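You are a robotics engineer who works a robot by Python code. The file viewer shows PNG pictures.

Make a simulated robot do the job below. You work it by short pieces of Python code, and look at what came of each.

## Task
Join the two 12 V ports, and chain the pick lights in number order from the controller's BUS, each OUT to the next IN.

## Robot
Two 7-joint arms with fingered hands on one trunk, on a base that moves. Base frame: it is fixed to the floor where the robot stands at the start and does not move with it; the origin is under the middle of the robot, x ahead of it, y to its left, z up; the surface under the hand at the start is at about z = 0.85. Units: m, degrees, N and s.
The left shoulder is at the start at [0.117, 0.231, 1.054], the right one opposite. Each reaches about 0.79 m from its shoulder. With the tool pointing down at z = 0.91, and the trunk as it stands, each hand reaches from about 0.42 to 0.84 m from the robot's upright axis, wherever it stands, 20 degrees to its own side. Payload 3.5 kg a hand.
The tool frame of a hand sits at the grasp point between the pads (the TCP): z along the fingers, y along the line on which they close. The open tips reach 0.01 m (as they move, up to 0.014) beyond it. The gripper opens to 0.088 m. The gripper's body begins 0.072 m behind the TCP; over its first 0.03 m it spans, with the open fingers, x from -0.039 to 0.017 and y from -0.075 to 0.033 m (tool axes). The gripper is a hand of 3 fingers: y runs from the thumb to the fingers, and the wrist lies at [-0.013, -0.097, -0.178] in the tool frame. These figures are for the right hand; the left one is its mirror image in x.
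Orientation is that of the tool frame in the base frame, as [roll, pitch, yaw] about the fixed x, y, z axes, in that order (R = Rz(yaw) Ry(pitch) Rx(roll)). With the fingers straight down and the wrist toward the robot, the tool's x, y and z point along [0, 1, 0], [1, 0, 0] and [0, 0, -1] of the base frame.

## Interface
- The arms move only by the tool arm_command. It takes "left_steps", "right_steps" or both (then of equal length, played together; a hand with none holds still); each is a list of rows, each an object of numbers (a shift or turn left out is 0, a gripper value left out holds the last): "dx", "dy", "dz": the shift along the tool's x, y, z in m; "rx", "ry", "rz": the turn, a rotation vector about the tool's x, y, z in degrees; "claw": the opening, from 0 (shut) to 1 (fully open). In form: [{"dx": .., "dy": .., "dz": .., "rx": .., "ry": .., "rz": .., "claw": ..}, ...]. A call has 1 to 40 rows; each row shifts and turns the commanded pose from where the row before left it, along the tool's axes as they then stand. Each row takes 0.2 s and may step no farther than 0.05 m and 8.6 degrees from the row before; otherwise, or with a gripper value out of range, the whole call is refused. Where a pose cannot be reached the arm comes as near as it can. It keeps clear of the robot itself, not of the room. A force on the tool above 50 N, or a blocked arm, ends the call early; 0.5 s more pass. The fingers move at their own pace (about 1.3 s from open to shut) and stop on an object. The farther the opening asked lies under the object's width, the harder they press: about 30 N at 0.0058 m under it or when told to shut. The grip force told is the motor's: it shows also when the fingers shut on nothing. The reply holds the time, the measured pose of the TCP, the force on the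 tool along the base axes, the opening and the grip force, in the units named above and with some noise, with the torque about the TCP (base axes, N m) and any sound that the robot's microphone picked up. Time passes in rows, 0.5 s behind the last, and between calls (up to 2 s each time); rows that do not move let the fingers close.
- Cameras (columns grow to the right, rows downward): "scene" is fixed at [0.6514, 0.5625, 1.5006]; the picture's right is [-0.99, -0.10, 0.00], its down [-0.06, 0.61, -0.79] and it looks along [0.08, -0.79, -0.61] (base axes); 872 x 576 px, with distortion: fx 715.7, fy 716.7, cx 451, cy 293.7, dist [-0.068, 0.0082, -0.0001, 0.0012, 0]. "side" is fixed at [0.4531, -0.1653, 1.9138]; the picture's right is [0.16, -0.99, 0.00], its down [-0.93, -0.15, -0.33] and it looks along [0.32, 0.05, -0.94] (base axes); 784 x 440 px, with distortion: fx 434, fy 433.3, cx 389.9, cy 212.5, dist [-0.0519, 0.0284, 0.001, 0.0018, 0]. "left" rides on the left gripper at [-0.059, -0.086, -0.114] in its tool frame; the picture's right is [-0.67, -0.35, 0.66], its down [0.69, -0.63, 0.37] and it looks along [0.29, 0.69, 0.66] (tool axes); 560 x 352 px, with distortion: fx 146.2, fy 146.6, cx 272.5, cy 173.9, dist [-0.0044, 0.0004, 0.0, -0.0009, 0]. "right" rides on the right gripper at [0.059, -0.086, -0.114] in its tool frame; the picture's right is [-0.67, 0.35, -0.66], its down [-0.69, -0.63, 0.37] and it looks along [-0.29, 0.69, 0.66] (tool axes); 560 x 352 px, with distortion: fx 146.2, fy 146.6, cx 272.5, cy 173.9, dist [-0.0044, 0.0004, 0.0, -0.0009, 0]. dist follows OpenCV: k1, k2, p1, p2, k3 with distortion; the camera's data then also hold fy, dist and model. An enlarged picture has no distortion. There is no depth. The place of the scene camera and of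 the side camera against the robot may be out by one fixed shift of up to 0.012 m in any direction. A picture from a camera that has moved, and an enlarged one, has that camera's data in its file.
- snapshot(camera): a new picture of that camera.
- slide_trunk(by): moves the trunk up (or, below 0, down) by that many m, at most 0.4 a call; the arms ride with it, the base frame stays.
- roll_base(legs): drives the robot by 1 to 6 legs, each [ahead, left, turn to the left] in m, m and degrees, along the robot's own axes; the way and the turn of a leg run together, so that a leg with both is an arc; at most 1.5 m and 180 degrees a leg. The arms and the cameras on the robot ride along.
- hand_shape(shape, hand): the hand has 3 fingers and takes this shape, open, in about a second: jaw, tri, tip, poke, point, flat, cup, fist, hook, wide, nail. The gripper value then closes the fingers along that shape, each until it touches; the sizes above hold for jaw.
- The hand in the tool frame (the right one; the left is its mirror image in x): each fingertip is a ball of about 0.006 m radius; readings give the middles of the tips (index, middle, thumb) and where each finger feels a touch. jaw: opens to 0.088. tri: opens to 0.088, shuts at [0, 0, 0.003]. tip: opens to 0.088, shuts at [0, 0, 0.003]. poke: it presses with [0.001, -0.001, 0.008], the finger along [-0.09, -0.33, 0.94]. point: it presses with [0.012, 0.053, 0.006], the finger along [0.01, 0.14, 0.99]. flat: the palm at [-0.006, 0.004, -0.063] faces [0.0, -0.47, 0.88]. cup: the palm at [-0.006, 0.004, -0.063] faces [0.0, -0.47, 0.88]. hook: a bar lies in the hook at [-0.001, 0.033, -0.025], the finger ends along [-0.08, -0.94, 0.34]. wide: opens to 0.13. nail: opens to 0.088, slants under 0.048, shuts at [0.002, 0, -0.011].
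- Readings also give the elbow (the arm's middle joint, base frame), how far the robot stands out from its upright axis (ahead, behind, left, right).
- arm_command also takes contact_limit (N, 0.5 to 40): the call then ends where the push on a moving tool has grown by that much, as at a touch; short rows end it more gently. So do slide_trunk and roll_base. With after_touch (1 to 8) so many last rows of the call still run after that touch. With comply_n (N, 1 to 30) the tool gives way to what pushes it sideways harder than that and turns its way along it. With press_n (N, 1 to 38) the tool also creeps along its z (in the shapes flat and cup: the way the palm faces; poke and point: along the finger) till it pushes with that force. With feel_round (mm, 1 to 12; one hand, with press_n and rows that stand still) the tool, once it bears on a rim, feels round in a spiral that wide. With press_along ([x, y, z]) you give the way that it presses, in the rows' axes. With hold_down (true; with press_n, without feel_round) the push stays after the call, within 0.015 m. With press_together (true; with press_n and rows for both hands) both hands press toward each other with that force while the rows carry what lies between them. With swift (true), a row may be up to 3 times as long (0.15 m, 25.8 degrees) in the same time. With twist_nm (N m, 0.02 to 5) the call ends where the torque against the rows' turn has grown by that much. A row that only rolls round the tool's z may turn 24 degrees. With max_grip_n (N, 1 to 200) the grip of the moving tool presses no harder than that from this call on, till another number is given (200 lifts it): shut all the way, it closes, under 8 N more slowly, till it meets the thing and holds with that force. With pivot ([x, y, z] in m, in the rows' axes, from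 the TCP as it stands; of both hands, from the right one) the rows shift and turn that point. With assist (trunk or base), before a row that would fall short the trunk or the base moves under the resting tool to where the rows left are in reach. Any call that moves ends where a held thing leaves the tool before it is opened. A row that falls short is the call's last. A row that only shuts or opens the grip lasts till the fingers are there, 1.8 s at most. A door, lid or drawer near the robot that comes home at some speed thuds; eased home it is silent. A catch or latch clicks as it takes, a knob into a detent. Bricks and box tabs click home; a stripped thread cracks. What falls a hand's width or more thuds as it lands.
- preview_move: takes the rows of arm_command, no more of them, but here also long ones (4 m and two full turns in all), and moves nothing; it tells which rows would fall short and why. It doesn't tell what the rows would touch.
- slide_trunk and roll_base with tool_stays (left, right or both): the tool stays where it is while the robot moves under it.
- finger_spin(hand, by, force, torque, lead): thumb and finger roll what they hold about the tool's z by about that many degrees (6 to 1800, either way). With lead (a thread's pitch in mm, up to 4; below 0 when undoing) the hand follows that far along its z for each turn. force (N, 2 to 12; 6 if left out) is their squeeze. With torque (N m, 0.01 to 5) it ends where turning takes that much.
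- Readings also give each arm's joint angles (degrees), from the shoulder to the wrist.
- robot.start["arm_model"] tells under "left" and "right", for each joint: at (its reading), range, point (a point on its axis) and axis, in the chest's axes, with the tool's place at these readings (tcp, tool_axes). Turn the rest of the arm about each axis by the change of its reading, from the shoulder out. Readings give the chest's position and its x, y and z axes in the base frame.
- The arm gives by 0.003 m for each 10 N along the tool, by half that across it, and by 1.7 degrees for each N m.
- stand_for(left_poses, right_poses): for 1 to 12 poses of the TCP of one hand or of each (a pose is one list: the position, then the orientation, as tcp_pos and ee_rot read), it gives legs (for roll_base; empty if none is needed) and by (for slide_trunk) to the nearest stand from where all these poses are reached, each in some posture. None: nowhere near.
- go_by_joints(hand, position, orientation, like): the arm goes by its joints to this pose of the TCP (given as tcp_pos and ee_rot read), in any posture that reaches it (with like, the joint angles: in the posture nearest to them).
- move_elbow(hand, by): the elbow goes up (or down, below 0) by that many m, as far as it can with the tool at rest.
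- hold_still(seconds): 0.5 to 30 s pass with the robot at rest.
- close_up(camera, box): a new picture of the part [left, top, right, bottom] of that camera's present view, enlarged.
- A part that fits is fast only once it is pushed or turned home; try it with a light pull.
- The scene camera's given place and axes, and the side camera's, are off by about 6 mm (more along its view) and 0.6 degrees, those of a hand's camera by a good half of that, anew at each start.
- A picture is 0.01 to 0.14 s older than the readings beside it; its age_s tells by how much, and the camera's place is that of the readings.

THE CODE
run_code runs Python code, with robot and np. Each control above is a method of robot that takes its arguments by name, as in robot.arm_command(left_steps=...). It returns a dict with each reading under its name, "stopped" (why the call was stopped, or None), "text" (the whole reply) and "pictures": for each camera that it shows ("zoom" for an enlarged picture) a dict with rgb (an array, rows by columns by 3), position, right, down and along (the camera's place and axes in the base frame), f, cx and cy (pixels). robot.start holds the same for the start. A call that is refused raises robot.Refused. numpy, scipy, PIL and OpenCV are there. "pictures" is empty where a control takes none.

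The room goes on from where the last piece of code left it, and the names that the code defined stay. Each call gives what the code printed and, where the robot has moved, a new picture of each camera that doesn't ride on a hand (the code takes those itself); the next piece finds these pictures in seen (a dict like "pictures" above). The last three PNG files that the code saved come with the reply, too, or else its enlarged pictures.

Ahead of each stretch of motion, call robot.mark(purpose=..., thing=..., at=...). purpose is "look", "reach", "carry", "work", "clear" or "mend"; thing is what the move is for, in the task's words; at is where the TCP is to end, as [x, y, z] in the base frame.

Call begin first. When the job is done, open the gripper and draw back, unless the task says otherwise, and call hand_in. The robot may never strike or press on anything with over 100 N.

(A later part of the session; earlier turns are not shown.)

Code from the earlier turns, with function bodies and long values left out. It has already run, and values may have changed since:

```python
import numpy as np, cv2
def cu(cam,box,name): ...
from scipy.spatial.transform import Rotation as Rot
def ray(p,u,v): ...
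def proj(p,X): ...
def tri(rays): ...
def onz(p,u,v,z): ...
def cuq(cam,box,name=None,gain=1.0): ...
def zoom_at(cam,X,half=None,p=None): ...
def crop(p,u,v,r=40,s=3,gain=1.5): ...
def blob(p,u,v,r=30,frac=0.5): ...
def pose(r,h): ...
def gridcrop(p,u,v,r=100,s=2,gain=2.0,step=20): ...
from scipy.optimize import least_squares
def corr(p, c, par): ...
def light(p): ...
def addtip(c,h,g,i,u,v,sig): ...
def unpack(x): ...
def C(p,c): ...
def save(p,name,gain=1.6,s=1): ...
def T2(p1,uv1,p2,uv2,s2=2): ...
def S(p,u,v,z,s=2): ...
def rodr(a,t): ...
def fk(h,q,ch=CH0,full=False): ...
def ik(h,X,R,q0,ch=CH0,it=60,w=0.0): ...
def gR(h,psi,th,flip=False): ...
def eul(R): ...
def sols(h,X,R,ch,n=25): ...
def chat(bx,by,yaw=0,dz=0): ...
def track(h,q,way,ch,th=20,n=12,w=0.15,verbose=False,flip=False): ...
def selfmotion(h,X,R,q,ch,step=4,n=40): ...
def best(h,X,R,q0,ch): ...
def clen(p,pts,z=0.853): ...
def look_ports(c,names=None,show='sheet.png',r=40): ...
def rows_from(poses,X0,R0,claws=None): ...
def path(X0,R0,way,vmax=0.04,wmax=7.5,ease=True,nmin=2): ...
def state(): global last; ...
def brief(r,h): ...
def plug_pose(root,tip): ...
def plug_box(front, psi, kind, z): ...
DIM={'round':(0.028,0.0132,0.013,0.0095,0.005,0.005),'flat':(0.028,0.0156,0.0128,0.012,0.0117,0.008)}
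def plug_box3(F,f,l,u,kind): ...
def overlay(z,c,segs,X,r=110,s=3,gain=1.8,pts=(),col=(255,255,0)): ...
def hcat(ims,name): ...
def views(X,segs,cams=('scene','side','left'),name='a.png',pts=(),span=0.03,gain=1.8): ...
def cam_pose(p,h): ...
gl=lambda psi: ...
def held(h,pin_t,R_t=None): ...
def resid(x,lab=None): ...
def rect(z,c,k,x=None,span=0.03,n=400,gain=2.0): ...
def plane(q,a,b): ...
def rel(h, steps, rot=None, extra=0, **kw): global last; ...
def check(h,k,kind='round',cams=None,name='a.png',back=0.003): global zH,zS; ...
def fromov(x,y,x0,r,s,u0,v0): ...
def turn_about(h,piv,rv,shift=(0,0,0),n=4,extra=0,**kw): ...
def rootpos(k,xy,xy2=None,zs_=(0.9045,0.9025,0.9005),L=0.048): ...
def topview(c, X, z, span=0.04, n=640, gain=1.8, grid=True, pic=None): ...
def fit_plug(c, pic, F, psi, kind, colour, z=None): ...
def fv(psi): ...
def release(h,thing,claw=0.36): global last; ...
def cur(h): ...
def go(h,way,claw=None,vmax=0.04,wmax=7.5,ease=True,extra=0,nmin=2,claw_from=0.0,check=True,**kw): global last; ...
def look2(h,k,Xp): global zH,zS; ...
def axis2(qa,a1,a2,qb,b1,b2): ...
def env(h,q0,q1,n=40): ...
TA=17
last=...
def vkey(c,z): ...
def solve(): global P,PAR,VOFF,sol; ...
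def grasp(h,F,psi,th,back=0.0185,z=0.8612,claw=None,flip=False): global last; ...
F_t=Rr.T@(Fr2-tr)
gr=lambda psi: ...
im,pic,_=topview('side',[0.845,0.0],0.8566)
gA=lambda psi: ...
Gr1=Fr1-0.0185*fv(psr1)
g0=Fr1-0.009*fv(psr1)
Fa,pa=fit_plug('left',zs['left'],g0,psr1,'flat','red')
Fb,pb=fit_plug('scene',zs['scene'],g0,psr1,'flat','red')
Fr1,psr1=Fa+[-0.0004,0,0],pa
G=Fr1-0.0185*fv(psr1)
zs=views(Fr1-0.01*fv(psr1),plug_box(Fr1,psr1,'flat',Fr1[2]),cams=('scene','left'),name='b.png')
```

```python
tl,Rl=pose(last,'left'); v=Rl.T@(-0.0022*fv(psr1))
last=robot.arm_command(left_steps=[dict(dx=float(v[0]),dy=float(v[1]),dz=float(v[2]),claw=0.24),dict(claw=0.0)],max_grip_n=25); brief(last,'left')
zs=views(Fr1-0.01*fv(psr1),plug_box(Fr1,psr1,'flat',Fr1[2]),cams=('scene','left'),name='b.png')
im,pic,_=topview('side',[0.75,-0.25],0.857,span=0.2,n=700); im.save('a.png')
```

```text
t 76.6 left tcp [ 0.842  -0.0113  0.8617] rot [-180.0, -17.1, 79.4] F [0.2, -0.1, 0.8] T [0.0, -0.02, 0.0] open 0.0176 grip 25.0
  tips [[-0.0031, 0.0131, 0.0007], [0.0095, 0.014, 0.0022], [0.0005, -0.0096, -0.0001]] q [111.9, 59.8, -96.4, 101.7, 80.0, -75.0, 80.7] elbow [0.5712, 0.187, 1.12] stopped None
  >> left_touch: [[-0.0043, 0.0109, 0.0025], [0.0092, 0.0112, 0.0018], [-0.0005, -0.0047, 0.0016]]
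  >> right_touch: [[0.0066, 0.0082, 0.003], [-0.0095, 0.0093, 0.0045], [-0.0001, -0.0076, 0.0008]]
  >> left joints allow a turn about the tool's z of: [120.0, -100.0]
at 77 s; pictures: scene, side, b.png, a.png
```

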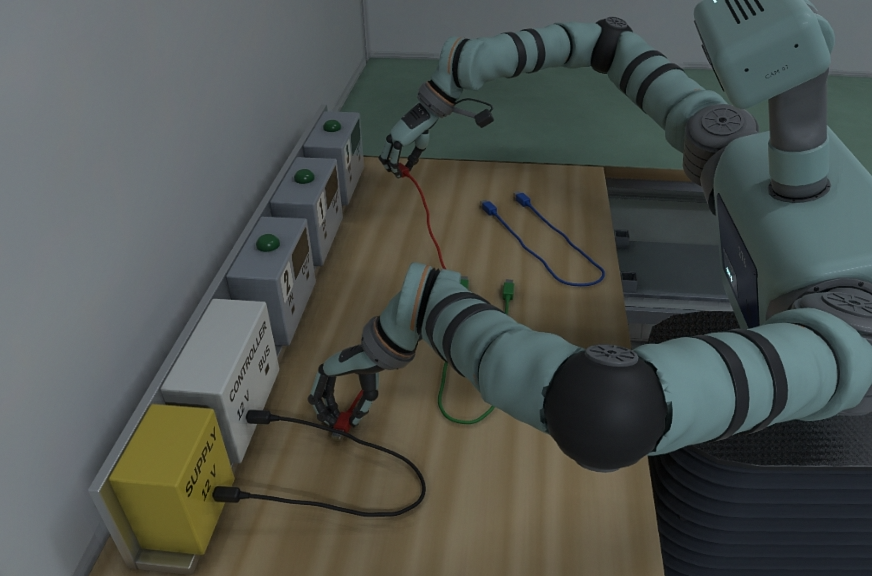

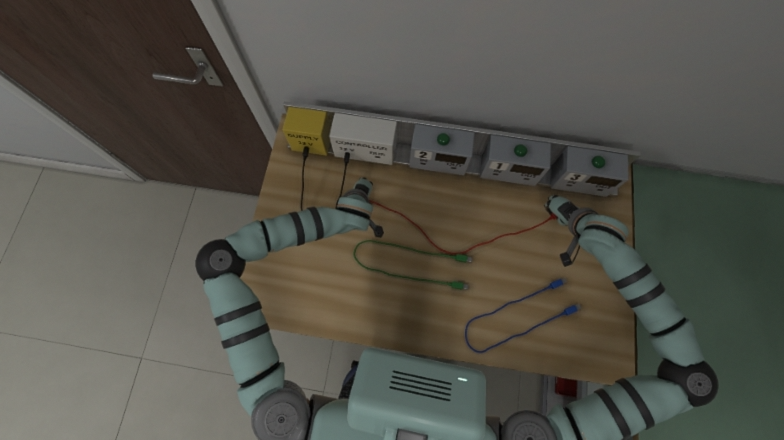

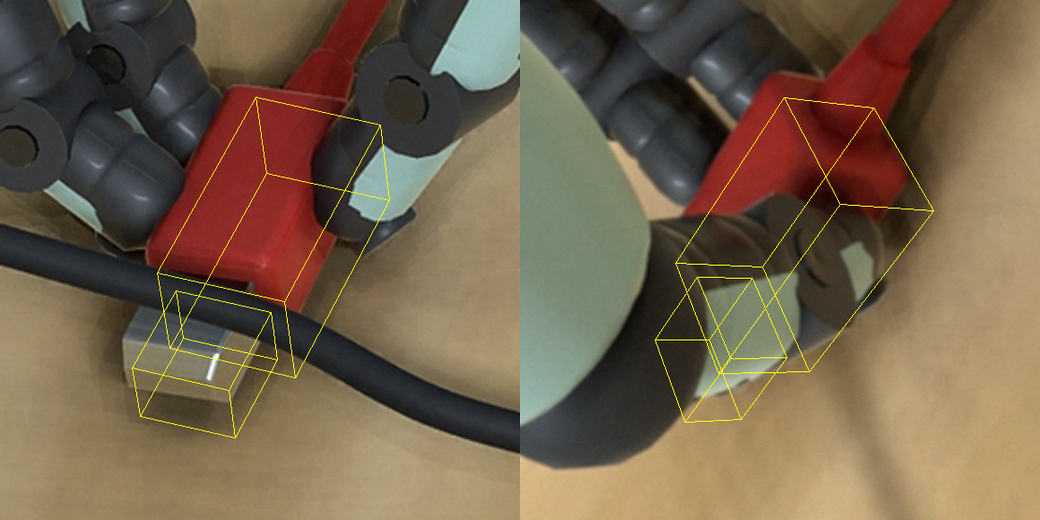

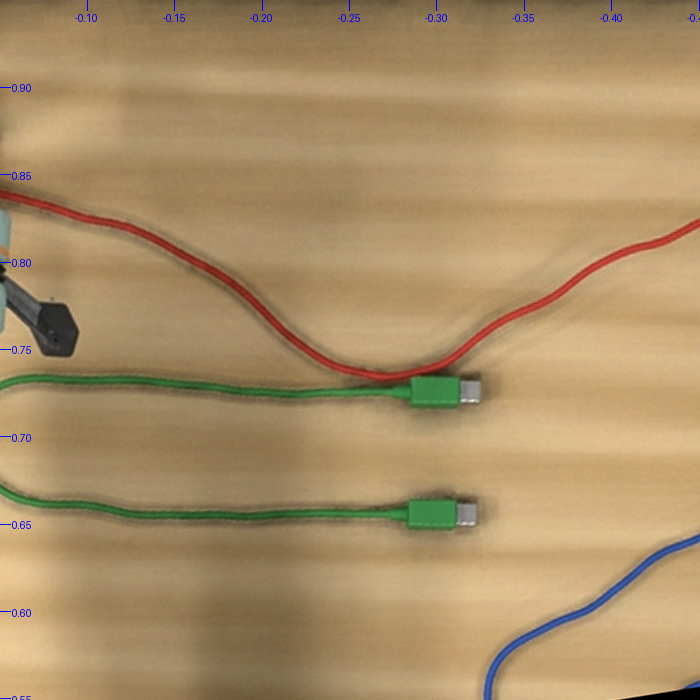

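```python
def now(h):
    X0,_=cur(h); X1,R1=pose(last,h); return (X0+X1)/2,R1
def go2(wl,wr,cl=None,cr=None,vmax=0.035,wmax=7.5,**kw):
    global last
    Sl=now('left');Sr=now('right')
    n=max(len(path(*Sl,wl,vmax,wmax)),len(path(*Sr,wr,vmax,wmax)))
    pl=path(*Sl,wl,vmax,wmax,nmin=n);pr=path(*Sr,wr,vmax,wmax,nmin=n); assert len(pl)==len(pr)==n
    L=rows_from(pl,*Sl,[cl]*n);R_=rows_from(pr,*Sr,[cr]*n)
    pv=robot.preview_move(left_steps=L,right_steps=R_)
    if not pv['text'].startswith('every row is in reach'): print('PREVIEW:',pv['text']); return None
    last=robot.arm_command(left_steps=L,right_steps=R_,**kw); print(n,'rows'); brief(last,'left'); brief(last,'right'); return last
tl,Rl=now('left'); Fl_t=np.array([0.0165,0.003,0.0098])
preL=P['BUS']+[-0.012-0.016,0,0]-gA(0)@Fl_t
preR=P['1IN']+[-0.012-0.016,0,0]-gr(0)@F_t
print(preL,preR)
robot.mark(purpose="carry",thing="red cable to the controller's BUS and light 1 IN",at=[float(v) for v in preL])
go2([(tl+[0,-0.006,0.035],gA(76)),([0.85,-0.04,0.955],gA(42)),([0.872,preL[1],0.92],gA(4)),(preL,gA(0))],
    [([0.85,-0.43,0.975],gr(-32)),([0.862,-0.37,0.945],gr(-10)),([0.878,preR[1],0.914],gr(-1)),(preR,gr(0))],vmax=0.025)
def model(h,Ft,kind='flat'):
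    t,R=now(h); F=t+R@Ft; R0=gR(h,0,TA); M=R@R0.T
    return plug_box3(F,M[:,0],M[:,1],M[:,2],kind),F
sg,F=model('left',Fl_t); zsL=views(F+[0.005,0,0],sg,cams=('left','right','side'),name='a.png',pts=[P['BUS']],span=0.035)
sg,F=model('right',F_t); zsR=views(F+[0.005,0,0],sg,cams=('right','left','scene'),name='b.png',pts=[P['1IN']],span=0.035)
```

```text
[ 0.9013 -0.0447  0.9072] [ 0.9011 -0.358   0.9074]
14 rows
t 79.9 left tcp [ 0.9032 -0.0437  0.9074] rot [180.0, -16.9, 0.1] F [0.1, 0.5, -0.3] T [0.03, -0.02, 0.01] open 0.0157 grip 24.8
  tips [[-0.0085, 0.0118, 0.0017], [0.0087, 0.0145, 0.0018], [-0.0005, -0.0105, 0.001]] q [97.7, 50.5, -67.1, 61.0, 138.1, -75.9, -50.9] elbow [0.5912, 0.1664, 1.0611] stopped None
  >> left_touch: [[-0.0081, 0.0087, 0.0016], [0.0097, 0.0105, 0.0022], [-0.0008, -0.0054, 0.0003]]
  >> right_touch: [[0.0065, 0.0085, 0.0021], [-0.0077, 0.0079, 0.0032], [0.0007, -0.0068, 0.0025]]
  >> left joints allow a turn about the tool's z of: [30.0, -40.0]
  >> right joints allow a turn about the tool's z of: [150.0, -60.0]
t 79.9 right tcp [ 0.8982 -0.3583  0.9058] rot [-179.9, 17.1, 179.7] F [-0.5, 0.4, -0.5] T [0.0, -0.03, 0.02] open 0.0101 grip 25.0
  tips [[0.0068, 0.0124, 0.003], [-0.0089, 0.01, 0.0032], [0.0015, -0.0106, 0.0015]] q [90.7, 58.9, -59.4, 72.0, 131.1, -75.1, -43.3] elbow [0.6054, -0.5956, 1.0491] stopped None
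  >> left_touch: [[-0.0081, 0.0087, 0.0016], [0.0097, 0.0105, 0.0022], [-0.0008, -0.0054, 0.0003]]
  >> right_touch: [[0.0065, 0.0085, 0.0021], [-0.0077, 0.0079, 0.0032], [0.0007, -0.0068, 0.0025]]
  >> left joints allow a turn about the tool's z of: [30.0, -40.0]
  >> right joints allow a turn about the tool's z of: [150.0, -60.0]
at 80 s; pictures: scene, side, a.png, b.png
```

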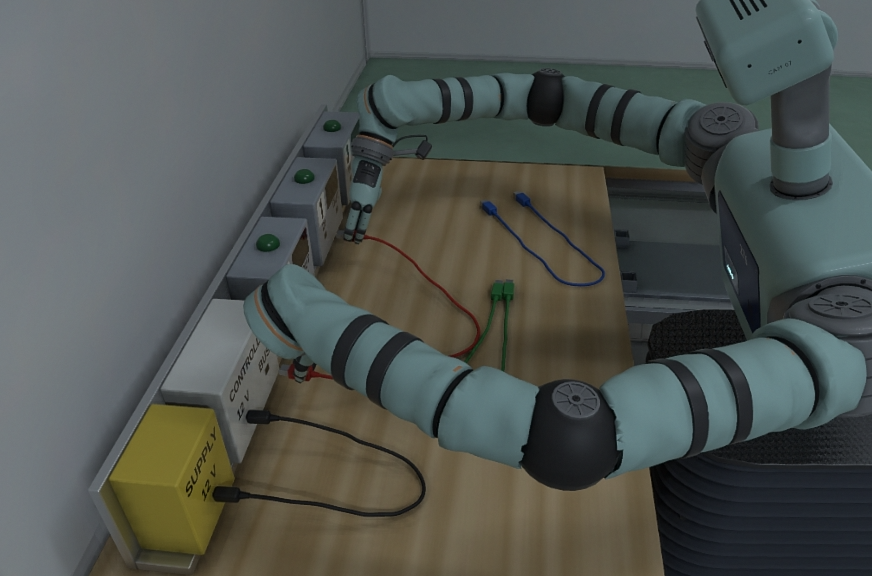

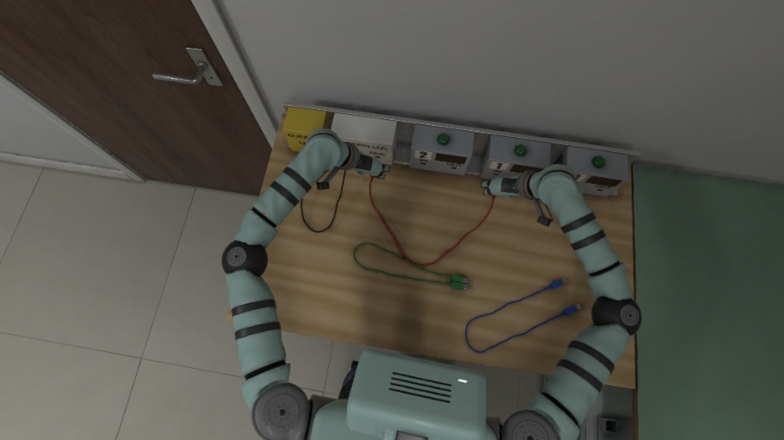

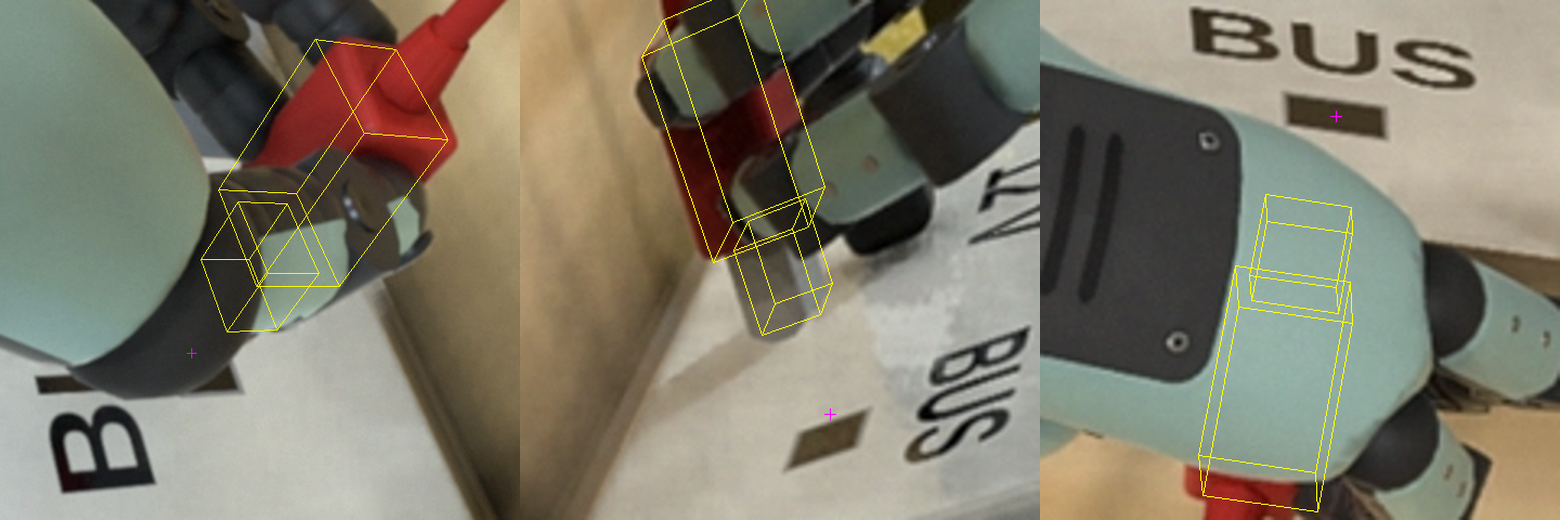

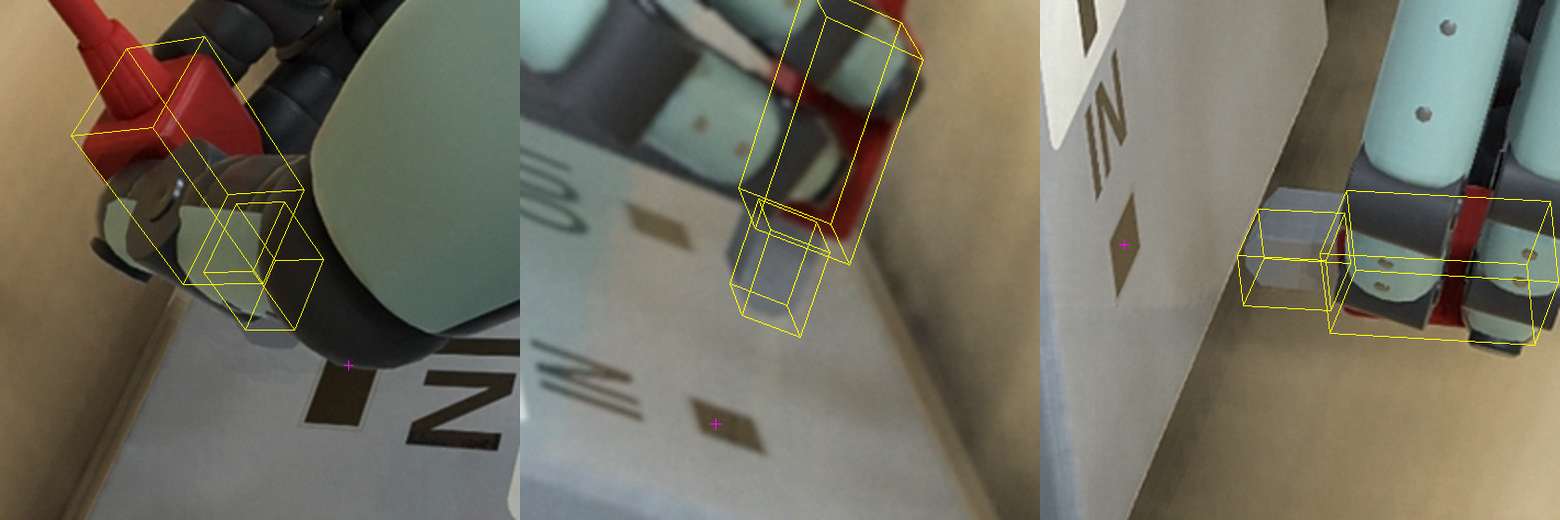

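```python
sg,F=model('left',Fl_t)
Xc=F+[0.002,0,0]
VV={}
ims=[]
for c,r_,s_ in(('scene',130,3),('right',65,6)):
    z=zoom_at(c,Xc); VV[c]=z; u,v=proj(C(z,c),Xc)[0]; print(c,'px/mm',z['f']/((Xc-z['position'])@z['along'])/1000,'port',proj(C(z,c),P['BUS']))
    ims.append(gridcrop(z,u,v,r_ if c=='scene' else 97,s_ if c=='scene' else 4,2.0,20))
hcat(ims,'a.png')
z=zoom_at('left',F,half=60); VV['left']=z; u,v=proj(C(z,'left'),F)[0]; gridcrop(z,u,v,170,3,2.0,20).save('b.png'); print(proj(C(z,'left'),P['BUS']))
```

```text
scene px/mm 4.879689602460488 port [[363.3629 311.7288]]
right px/mm 2.282095399841053 port [[287.8595 224.4556]]
[[228.8361 233.2852]]
at 80 s; pictures: a.png, b.png
```

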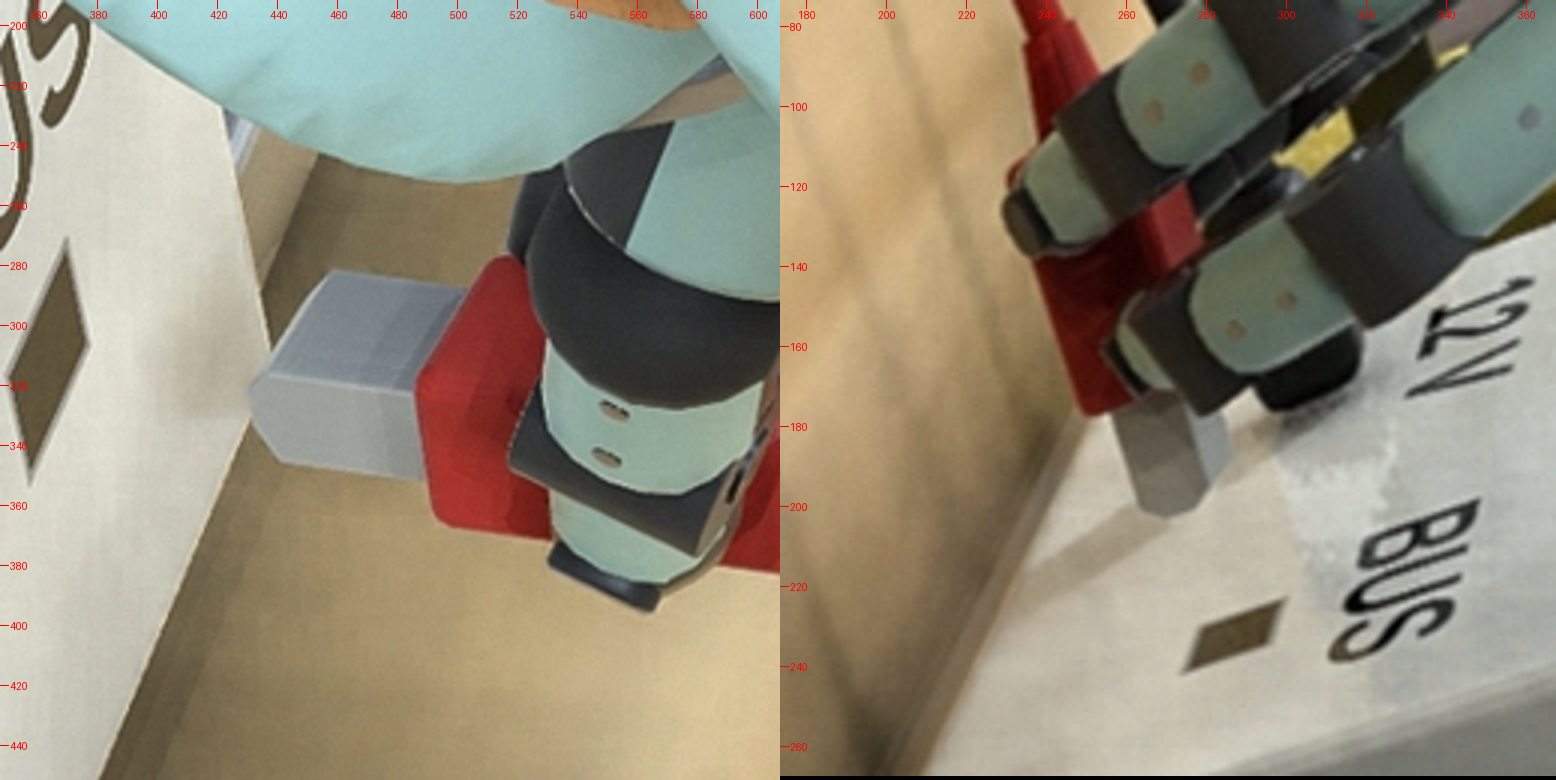

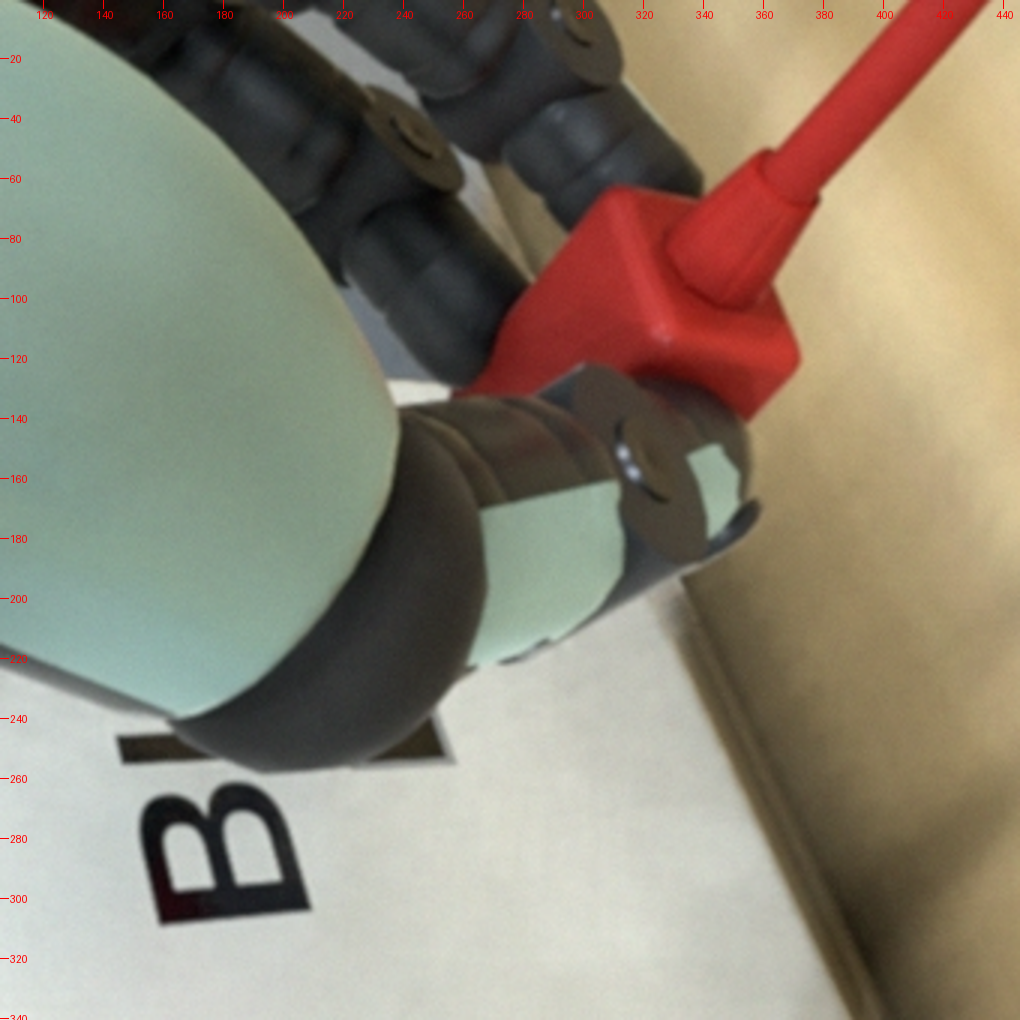

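```python
q=C(VV['scene'],'scene')
def onx(q,u,v,x):
    o,d=ray(q,u,v); return o+d*(x-o[0])/d[0]
for uv in[(369.7,274),(376.5,306),(357.7,350),(350.7,317.5)]: print(onx(q,*uv,P['BUS'][0])-P['BUS'])
PW,PH=0.0128,0.0092
def mp(name,D):
    tw,th,tc,W,H,L,Lr=D
    if name=='root': return np.array([-Lr,0,0])
    a={'c':tc,'f':-0.0004,'r':-L+0.0004}[name[0]]; w,h=(tw,th) if name[0]=='c' else (W-0.0008,H-0.0008)
    return np.array([a,w/2*(1 if name[2]=='l' else -1),h/2*(1 if name[1]=='t' else -1)])
D0=np.array([0.0115,0.008,0.0105,0.0156,0.0128,0.028,0.038])
def shifted(z,c,k,uv,corner=None):
    # the camera, shifted so that the port falls where it is seen
    q=C(z,c); X=P[k].copy()
    if corner: X=X+[0,PW/2*(1 if corner[1]=='l' else -1),PH/2*(1 if corner[0]=='t' else -1)]
    o,d=ray(q,*uv); s=(X-o)-((X-o)@d)*d; q['position']=q['position']+s; print(c,'shift mm',(s*1000).round(1)); return q
def fit_held(obs,F0,k,fitD=False,prior=None):
    def res(x):
        R=Rot.from_euler('xyz',x[3:6],degrees=True).as_matrix(); D=D0+x[6:]; r=list(x[6:]/(0.0005 if fitD else 0.0001))+list(x[3:6]/6)
        for q,sg,pp in obs:
            for nm,uv in pp.items():
                X=x[:3]+R@mp(nm,D); d=(X-q['position'])@q['along']
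                r+=list((proj(q,X)[0]-uv)*d/q['f']/(sg*(1 if nm[0]=='c' else 1.5)))
        return np.array(r)
    s=least_squares(res,np.r_[F0,0,0,0,np.zeros(7)],x_scale=np.r_[[.001]*3,[1]*3,[.001]*7]); x=s.x
    sd=np.sqrt(np.diag(np.linalg.inv(s.jac.T@s.jac)))
    R=Rot.from_euler('xyz',x[3:6],degrees=True).as_matrix(); tip=x[:3]+R@[0.012,0,0]
    print('roll,pitch(down),yaw',x[3:6].round(1),'+-',sd[3:6].round(1),'port - tip end mm',((P[k]-tip)*1000).round(1),'+-',(sd[:3]*1000).round(1),'chi2',round(2*s.cost,1),len(s.fun)-13)
    if fitD: print('D',(D0+x[6:])*1000)
    print(s.fun[10:].round(1))
    return x[:3],R,tip,D0+x[6:]
qs=shifted(VV['scene'],'scene','BUS',(363.6,311.8)); qr=shifted(VV['right'],'right','BUS',(286.8,232.3)); ql=shifted(VV['left'],'left','BUS',(254,254),'bl')
obs=[(qs,.0003,{'ctl':(436,318),'ctr':(458,282),'cbl':(441,345),'ftl':(490,320),'ftr':(514,278),'fbl':(494,365)}),
     (qr,.0005,{'cbr':(263,200),'ctr':(277,199),'ctl':(286,185),'fbr':(250,177),'root':(240.5,81)}),
     (ql,.0006,{'rtr':(310,63),'rtl':(326,112),'rbl':(372,119),'root':(369,59)})]
Fh,Rh,tipL,D=fit_held(obs,F,'BUS',True)
```

```text
[ 0.     -0.0068  0.0045]
[ 0.     -0.0066 -0.0046]
[ 0.      0.0065 -0.0048]
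[0.     0.0063 0.0043]
scene shift mm [0. 0. 0.]
right shift mm [-2.9  1.3  1.2]
left shift mm [ 0.3 -0.3  0.6]
roll,pitch(down),yaw [ 6.3  0.4 -4.7] +- [1.5 0.6 0.7] port - tip end mm [17.9  0.5 -0.4] +- [0.2 0.2 0.2] chi2 29.2 27
D [12.0278  7.4043 11.3537 15.4214 12.5852 27.7535 37.9339]
[ 0.6 -0.4  0.7  0.9  0.1  0.6 -1.3 -0.3 -0.3 -0.2 -0.2 -0.2 -0.2  1.1  1.6 -2.7  0.2  1.9 -0.6  0.5 -0.4 -0.1  0.1 -0.8  0.3 -0.3 -0.  -0.  -0.6
 -0.4]
at 80 s; pictures: none, as the robot has not moved
```

```python
PW,PH=0.0131,0.0091; D0=np.array([0.0119,0.0077,0.0111,0.0155,0.0127,0.0279,0.038]); DIM['flat']=(0.028,0.0155,0.0127,0.0125,0.0119,0.0077)
def look3(h,k,Ft,cams,F=None):
    global VV
    if F is None: sg,F=model(h,Ft)
    Xc=F+[0.006,0,0]; VV={}; ims=[]
    for c in cams:
        z=zoom_at(c,Xc); VV[c]=z; u,v=proj(C(z,c),Xc)[0]; ppm=z['f']/((Xc-z['position'])@z['along'])/1000
        print(c,'px/mm',round(ppm,2),'port',proj(C(z,c),P[k]))
        r_,s_=(130,3) if ppm>3.6 else (97,4)
        ims.append(gridcrop(z,u,v,r_,s_,2.2,20))
    hcat(ims,'a.png')
    z=zoom_at(h,F,half=60); VV[h]=z; u,v=proj(C(z,h),F)[0]; gridcrop(z,u,v,170,3,2.2,20).save('b.png'); print(h,proj(C(z,h),P[k]))
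    return F
FR=look3('right','1IN',F_t,('scene','left'))
```

```text
scene px/mm 3.83 port [[377.702  325.0498]]
left px/mm 2.26 port [[261.0877 218.3579]]
right [[325.8819 225.107 ]]
at 80 s; pictures: a.png, b.png
```

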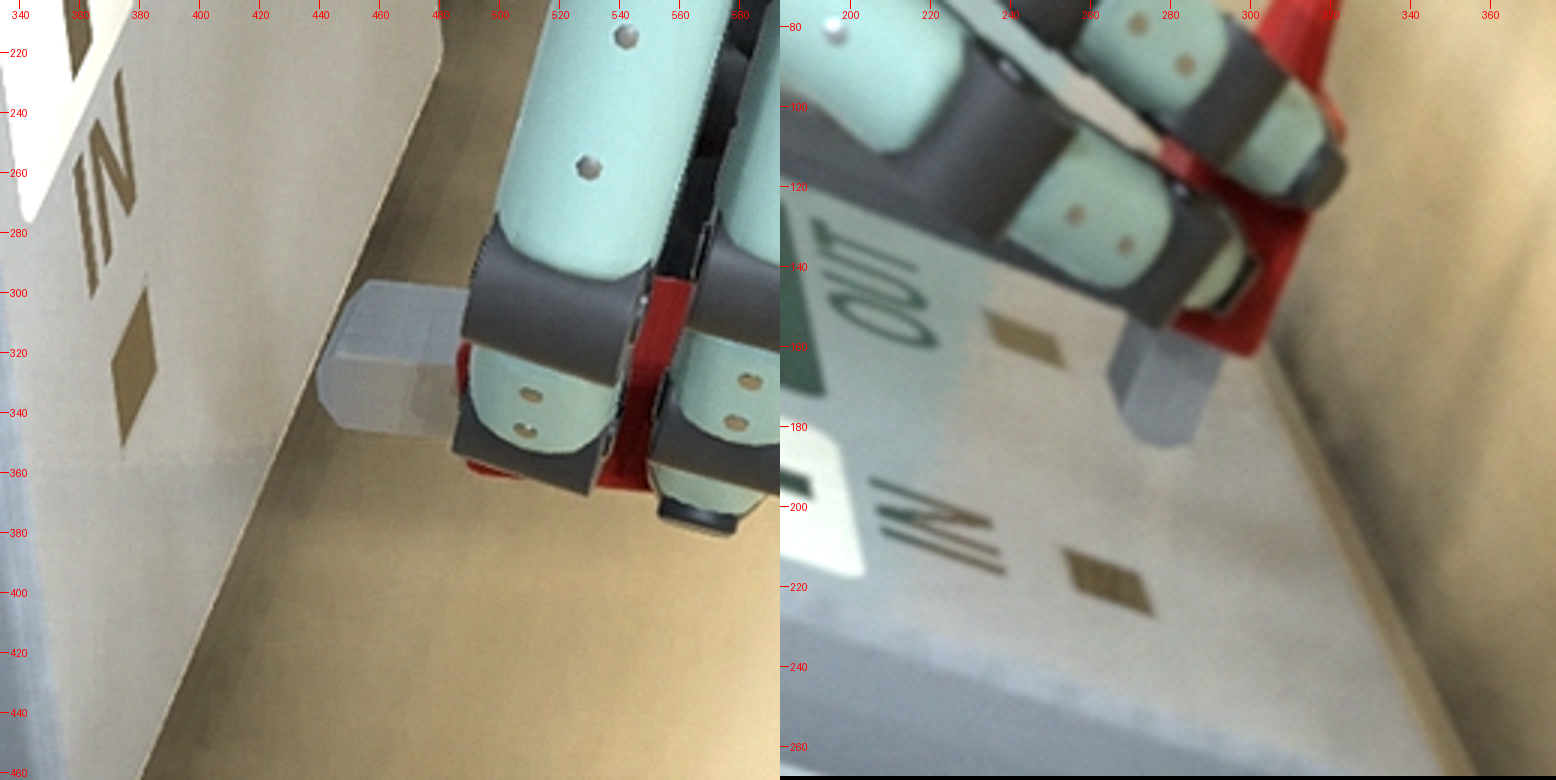

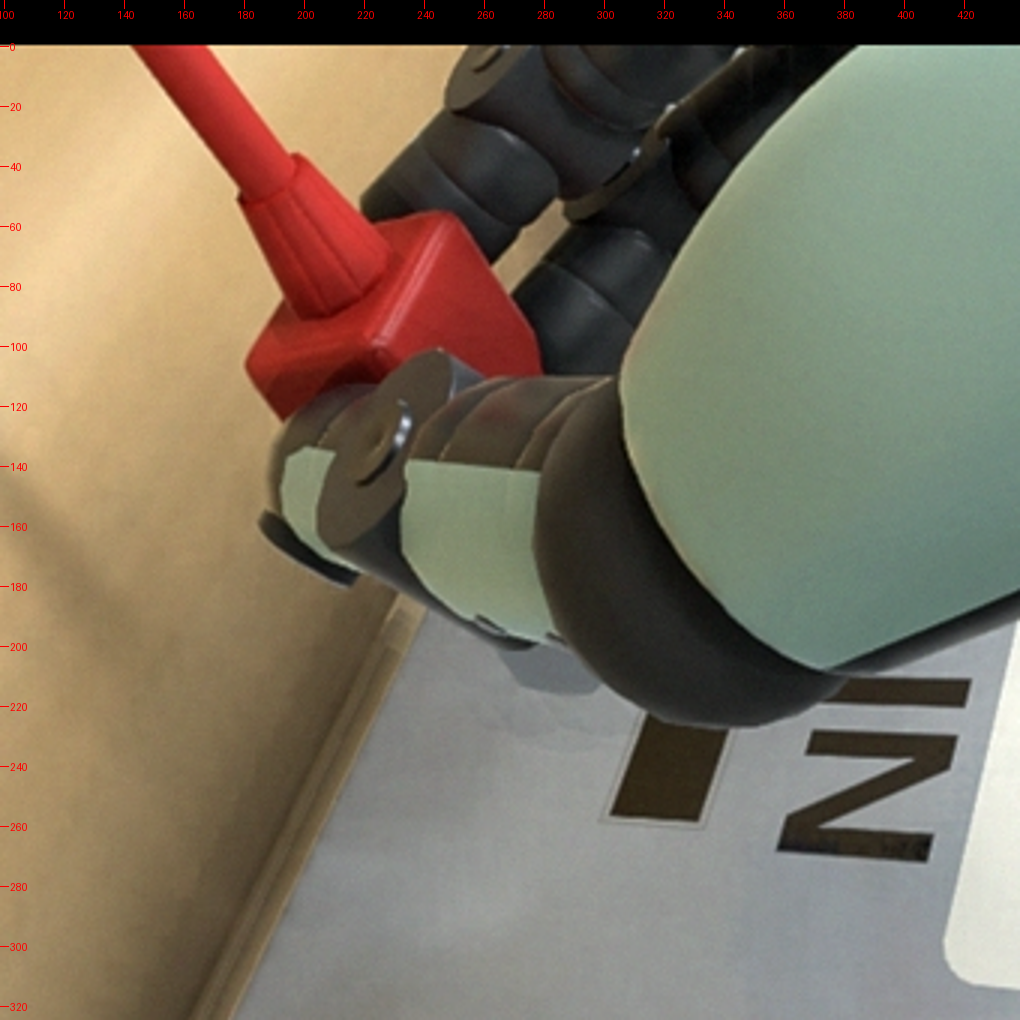

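```python
qs=shifted(VV['scene'],'scene','1IN',(378,325.3)); ql=shifted(VV['left'],'left','1IN',(264.3,218.8)); qr=shifted(VV['right'],'right','1IN',(302,256),'br')
obs=[(qs,.0003,{'ctl':(445,321.5),'ctr':(457,296),'cbl':(448,345),'fbl':(489.5,359.5)}),
     (ql,.0005,{'ctl':(270,179),'cbl':(285,183),'ctr':(264.5,167),'fbl':(301,162),'rbl':(323.5,106)}),
     (qr,.0006,{'rtl':(247,56),'rtr':(223,100),'rbr':(181,106),'root':(188,44),'cbr':(271,211)})]
FhR,RhR,tipR,D=fit_held(obs,FR,'1IN',True)
```

```text
scene shift mm [ 0.1 -0.   0.1]
left shift mm [ 0.4 -0.2  1.3]
right shift mm [-1.1  2.   0.1]
roll,pitch(down),yaw [-3.1 -1.4 -2.2] +- [1.7 0.7 0.8] port - tip end mm [18.7  2.1 -1.2] +- [0.3 0.3 0.2] chi2 9.1 25
D [11.7197  7.486  10.9934 15.4414 12.8025 27.4949 37.9272]
[ 0.2  0.6 -0.3  0.5 -0.1  0.1 -0.1 -0.2 -0.9 -1.2  0.4  0.7 -0.1 -0.3 -0.5  0.8 -0.3 -0.7  0.2 -0.6 -0.2 -0.1 -0.5  0.1  0.1 -0.4  0.2  1.2]
at 80 s; pictures: none, as the robot has not moved
```

```python
def align_rows(h,tip,Rp,k,gap,n=4,eul_goal=(0,0,0),dyz=(0,0)):
    t,R=now(h); dR=Rot.from_euler('xyz',eul_goal,degrees=True)*Rot.from_matrix(Rp).inv()
    sh=P[k]+[-gap,dyz[0],dyz[1]]-tip; ps=[]
    for s in np.cumsum([.3,.35,.25,.1] if n==4 else [1/n]*n):
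        r=Rot.from_rotvec(dR.as_rotvec()*s); ps.append((tip+r.apply(t-tip)+sh*s,r.as_matrix()@R))
    return rows_from(ps,t,R)
robot.mark(purpose="work",thing="red plugs up to BUS and light 1 IN",at=[0.917,-0.046,0.907])
L=align_rows('left',tipL,Rh,'BUS',0.004,eul_goal=(0,0,-1)); R_=align_rows('right',tipR,RhR,'1IN',0.004,eul_goal=(0,0,0.7))
last=robot.arm_command(left_steps=L,right_steps=R_); brief(last,'left'); brief(last,'right')
FL=look3('left','BUS',None,('scene','right'),F=P['BUS']-[0.016,0,0])
```

```text
t 82.1 left tcp [ 0.9147 -0.046   0.9057] rot [173.3, -16.9, 5.6] F [0.9, -1.0, 0.2] T [0.0, -0.01, 0.03] open 0.0144 grip 25.5
  tips [[-0.0058, 0.0129, 0.0034], [0.009, 0.0102, 0.0006], [-0.0041, -0.0103, 0.0014]] q [95.1, 49.7, -63.9, 58.1, 139.5, -72.0, -53.0] elbow [0.5938, 0.1656, 1.0501] stopped None
  >> left_touch: [[-0.0076, 0.0104, 0.0015], [0.0065, 0.0089, 0.0055], [-0.0037, -0.0067, 0.0016]]
  >> right_touch: [[0.0061, 0.009, 0.003], [-0.0088, 0.008, 0.0027], [0.0007, -0.007, 0.0025]]
  >> left joints allow a turn about the tool's z of: [30.0, -40.0]
  >> right joints allow a turn about the tool's z of: [160.0, -30.0]
t 82.1 right tcp [ 0.9156 -0.3575  0.9063] rot [176.9, 15.7, -178.1] F [-0.3, 0.4, -0.4] T [0.0, 0.0, 0.02] open 0.0101 grip 24.7
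  tips [[0.0068, 0.0124, 0.003], [-0.0092, 0.0095, 0.0019], [0.0015, -0.0106, 0.0015]] q [90.9, 54.3, -57.0, 61.4, 137.6, -80.9, -49.9] elbow [0.612, -0.5769, 1.044] stopped None
  >> left_touch: [[-0.0076, 0.0104, 0.0015], [0.0065, 0.0089, 0.0055], [-0.0037, -0.0067, 0.0016]]
  >> right_touch: [[0.0061, 0.009, 0.003], [-0.0088, 0.008, 0.0027], [0.0007, -0.007, 0.0025]]
  >> left joints allow a turn about the tool's z of: [30.0, -40.0]
  >> right joints allow a turn about the tool's z of: [160.0, -30.0]
scene px/mm 4.83 port [[432.44   317.1086]]
right px/mm 2.2 port [[279.2382 191.8834]]
left [[248.8643 207.6177]]
at 82 s; pictures: scene, side, a.png, b.png
```

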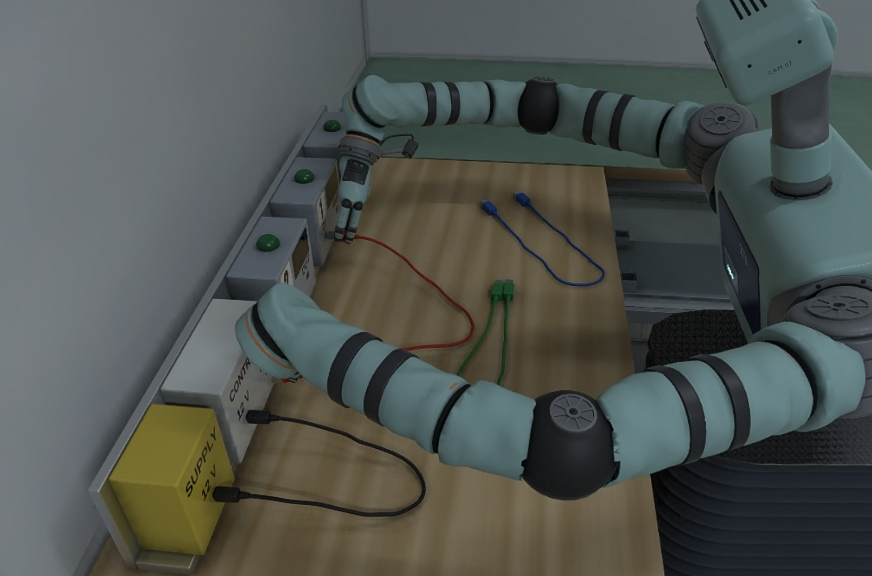

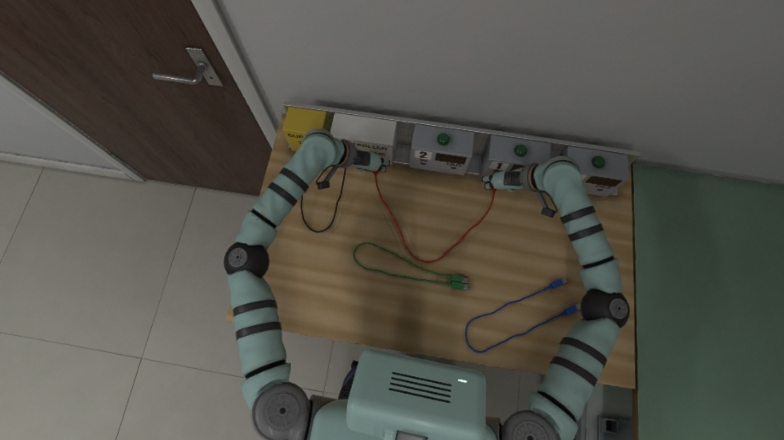

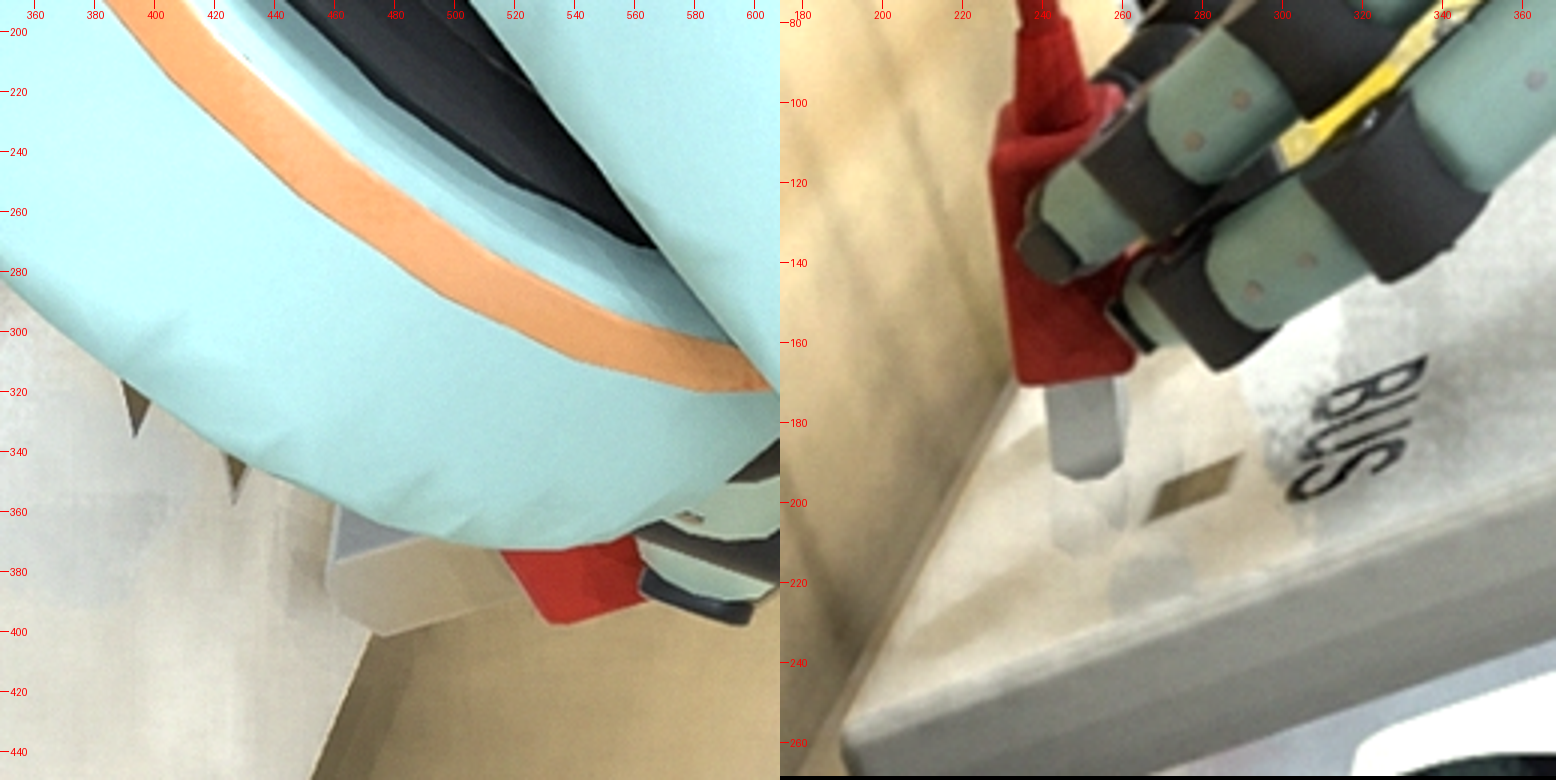

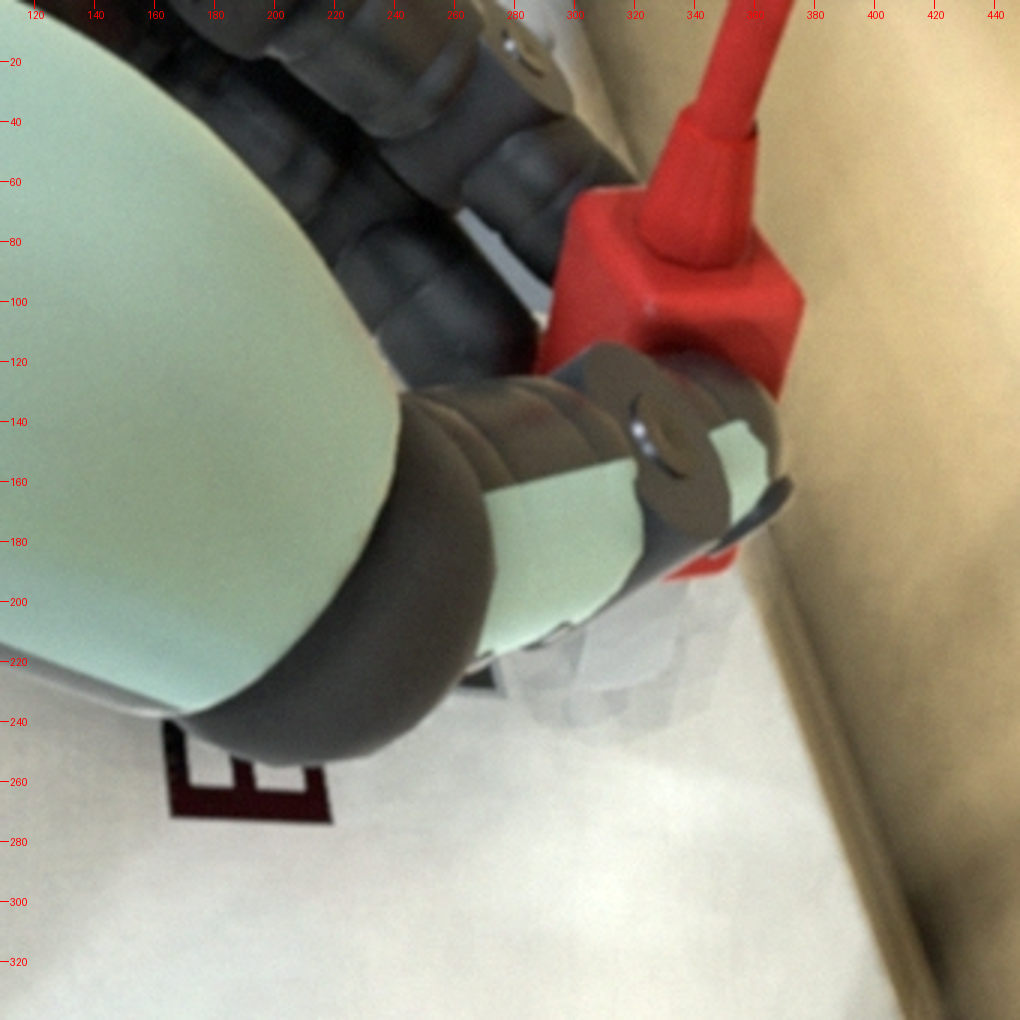

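```python
qs=C(VV['scene'],'scene'); qr=shifted(VV['right'],'right','BUS',(278,196.3)); ql=shifted(VV['left'],'left','BUS',(273.5,228.5),'bl')
def fit_held(obs,F0,k,fitD=False,ang=12):
    def res(x):
        R=Rot.from_euler('xyz',x[3:6],degrees=True).as_matrix(); D=D0+x[6:]; r=list(x[6:]/(0.0005 if fitD else 0.0002))+list(x[3:6]/ang)
        for q,sg,pp in obs:
            for nm,uv in pp.items():
                X=x[:3]+R@mp(nm,D); d=(X-q['position'])@q['along']
                r+=list((proj(q,X)[0]-uv)*d/q['f']/(sg*(1 if nm[0]=='c' else 1.5)))
        return np.array(r)
    s=least_squares(res,np.r_[F0,0,0,0,np.zeros(7)],x_scale=np.r_[[.001]*3,[1]*3,[.001]*7]); x=s.x
    sd=np.sqrt(np.diag(np.linalg.inv(s.jac.T@s.jac)))
    R=Rot.from_euler('xyz',x[3:6],degrees=True).as_matrix(); tip=x[:3]+R@[0.0125,0,0]
    print('roll,pitch(down),yaw',x[3:6].round(1),'+-',sd[3:6].round(1),'port - tip end mm',((P[k]-tip)*1000).round(1),'+-',(sd[:3]*1000).round(1),'chi2',round(2*s.cost,1),len(s.fun)-13)
    print(s.fun[10:].round(1))
    return x[:3],R,tip,D0+x[6:]
D0=np.array([0.0118,0.0076,0.0111,0.0155,0.0127,0.0277,0.038])
obs=[(qs,.0003,{'ctl':(461,376),'cbl':(477,401),'fbl':(534,397)}),
     (qr,.0005,{'cbr':(243,191),'ctr':(259,191),'fbr':(234.5,170),'ftr':(262.5,166),'rbr':(227.5,113),'root':(239.5,81)}),
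     (ql,.0006,{'rtr':(301,64),'rtl':(325,103),'rbl':(375,99),'root':(349,39),'fbl':(351,190)})]
Fh,Rh,tipL,D=fit_held(obs,FL,'BUS',ang=40)
tl,Rl=now('left')
tips=np.array(last['left_fingertips'])@Rl.T+tl; tch=np.array([[-0.0076, 0.0104, 0.0015], [0.0065, 0.0089, 0.0055], [-0.0037, -0.0067, 0.0016]])@Rl.T+tl
print('tips in plug frame mm',((tips-Fh)@Rh*1000).round(1)); print('touch',((tch-Fh)@Rh*1000).round(1))
```

```text
right shift mm [-1.5  0.7  1.1]
left shift mm [0.9 0.6 0.7]
roll,pitch(down),yaw [ 0.3 16.2 10.7] +- [2.  0.6 1. ] port - tip end mm [ 7.1 -4.7 10.5] +- [0.2 0.3 0.2] chi2 8.0 25
[ 0.3  0.2  0.1 -0.2 -1.1  0.5 -0.2  0.8  0.3 -1.1  0.2  0.5 -0.6  0.8  0.2  0.2  0.7 -0.9  0.4 -0.8  0.1 -0.4  0.3 -0.2 -0.  -0.1 -0.3 -0.3]
tips in plug frame mm [[-21.8 -10.8   1. ]
 [-10.5  -8.9  11.2]
 [-18.   12.3   1.8]]
touch [[-23.9  -7.9   1.4]
 [ -9.8  -8.1   5.7]
 [-18.1   8.7   2.1]]
at 82 s; pictures: none, as the robot has not moved
```

```python
robot.mark(purpose="mend",thing="red plug tipped in the left fingers, square it to BUS",at=[0.914,-0.045,0.907])
L=align_rows('left',tipL,Rh,'BUS',0.006,n=6)
pv=robot.preview_move(left_steps=L); print(pv['text'])
if pv['text'].startswith('every'):
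    last=robot.arm_command(left_steps=L); brief(last,'left')
    FL=look3('left','BUS',None,('scene','right'),F=P['BUS']-[0.018,0,0])
```

```text
every row is in reach
left fingertips at the last pose, as now bent (base frame): [[0.91, -0.059, 0.905], [0.92, -0.057, 0.913], [0.912, -0.036, 0.905]]
t 84.0 left tcp [ 0.9119 -0.0461  0.9096] rot [174.7, -32.8, -5.2] F [-0.3, 0.5, 0.0] T [0.01, 0.02, 0.0] open 0.0071 grip 25.0
  tips [[-0.005, 0.0129, 0.0044], [0.0083, 0.0016, -0.0013], [-0.0029, -0.0031, -0.0003]] q [90.1, 54.7, -59.6, 69.3, 134.7, -63.3, -70.1] elbow [0.5781, 0.1927, 1.0363] stopped None
  >> left_touch: [[-0.005, 0.0126, 0.0043], -, [-0.0034, -0.0029, 0.001]]
  >> right_touch: [[0.0055, 0.0088, 0.0024], [-0.007, 0.0095, 0.0045], [-0.0007, -0.0067, 0.0013]]
  >> left joints allow a turn about the tool's z of: [180.0, -40.0]
scene px/mm 4.86 port [[423.4312 317.4096]]
right px/mm 2.24 port [[279.4673 195.0412]]
left [[264.4765 224.9239]]
at 84 s; pictures: scene, side, a.png, b.png
```

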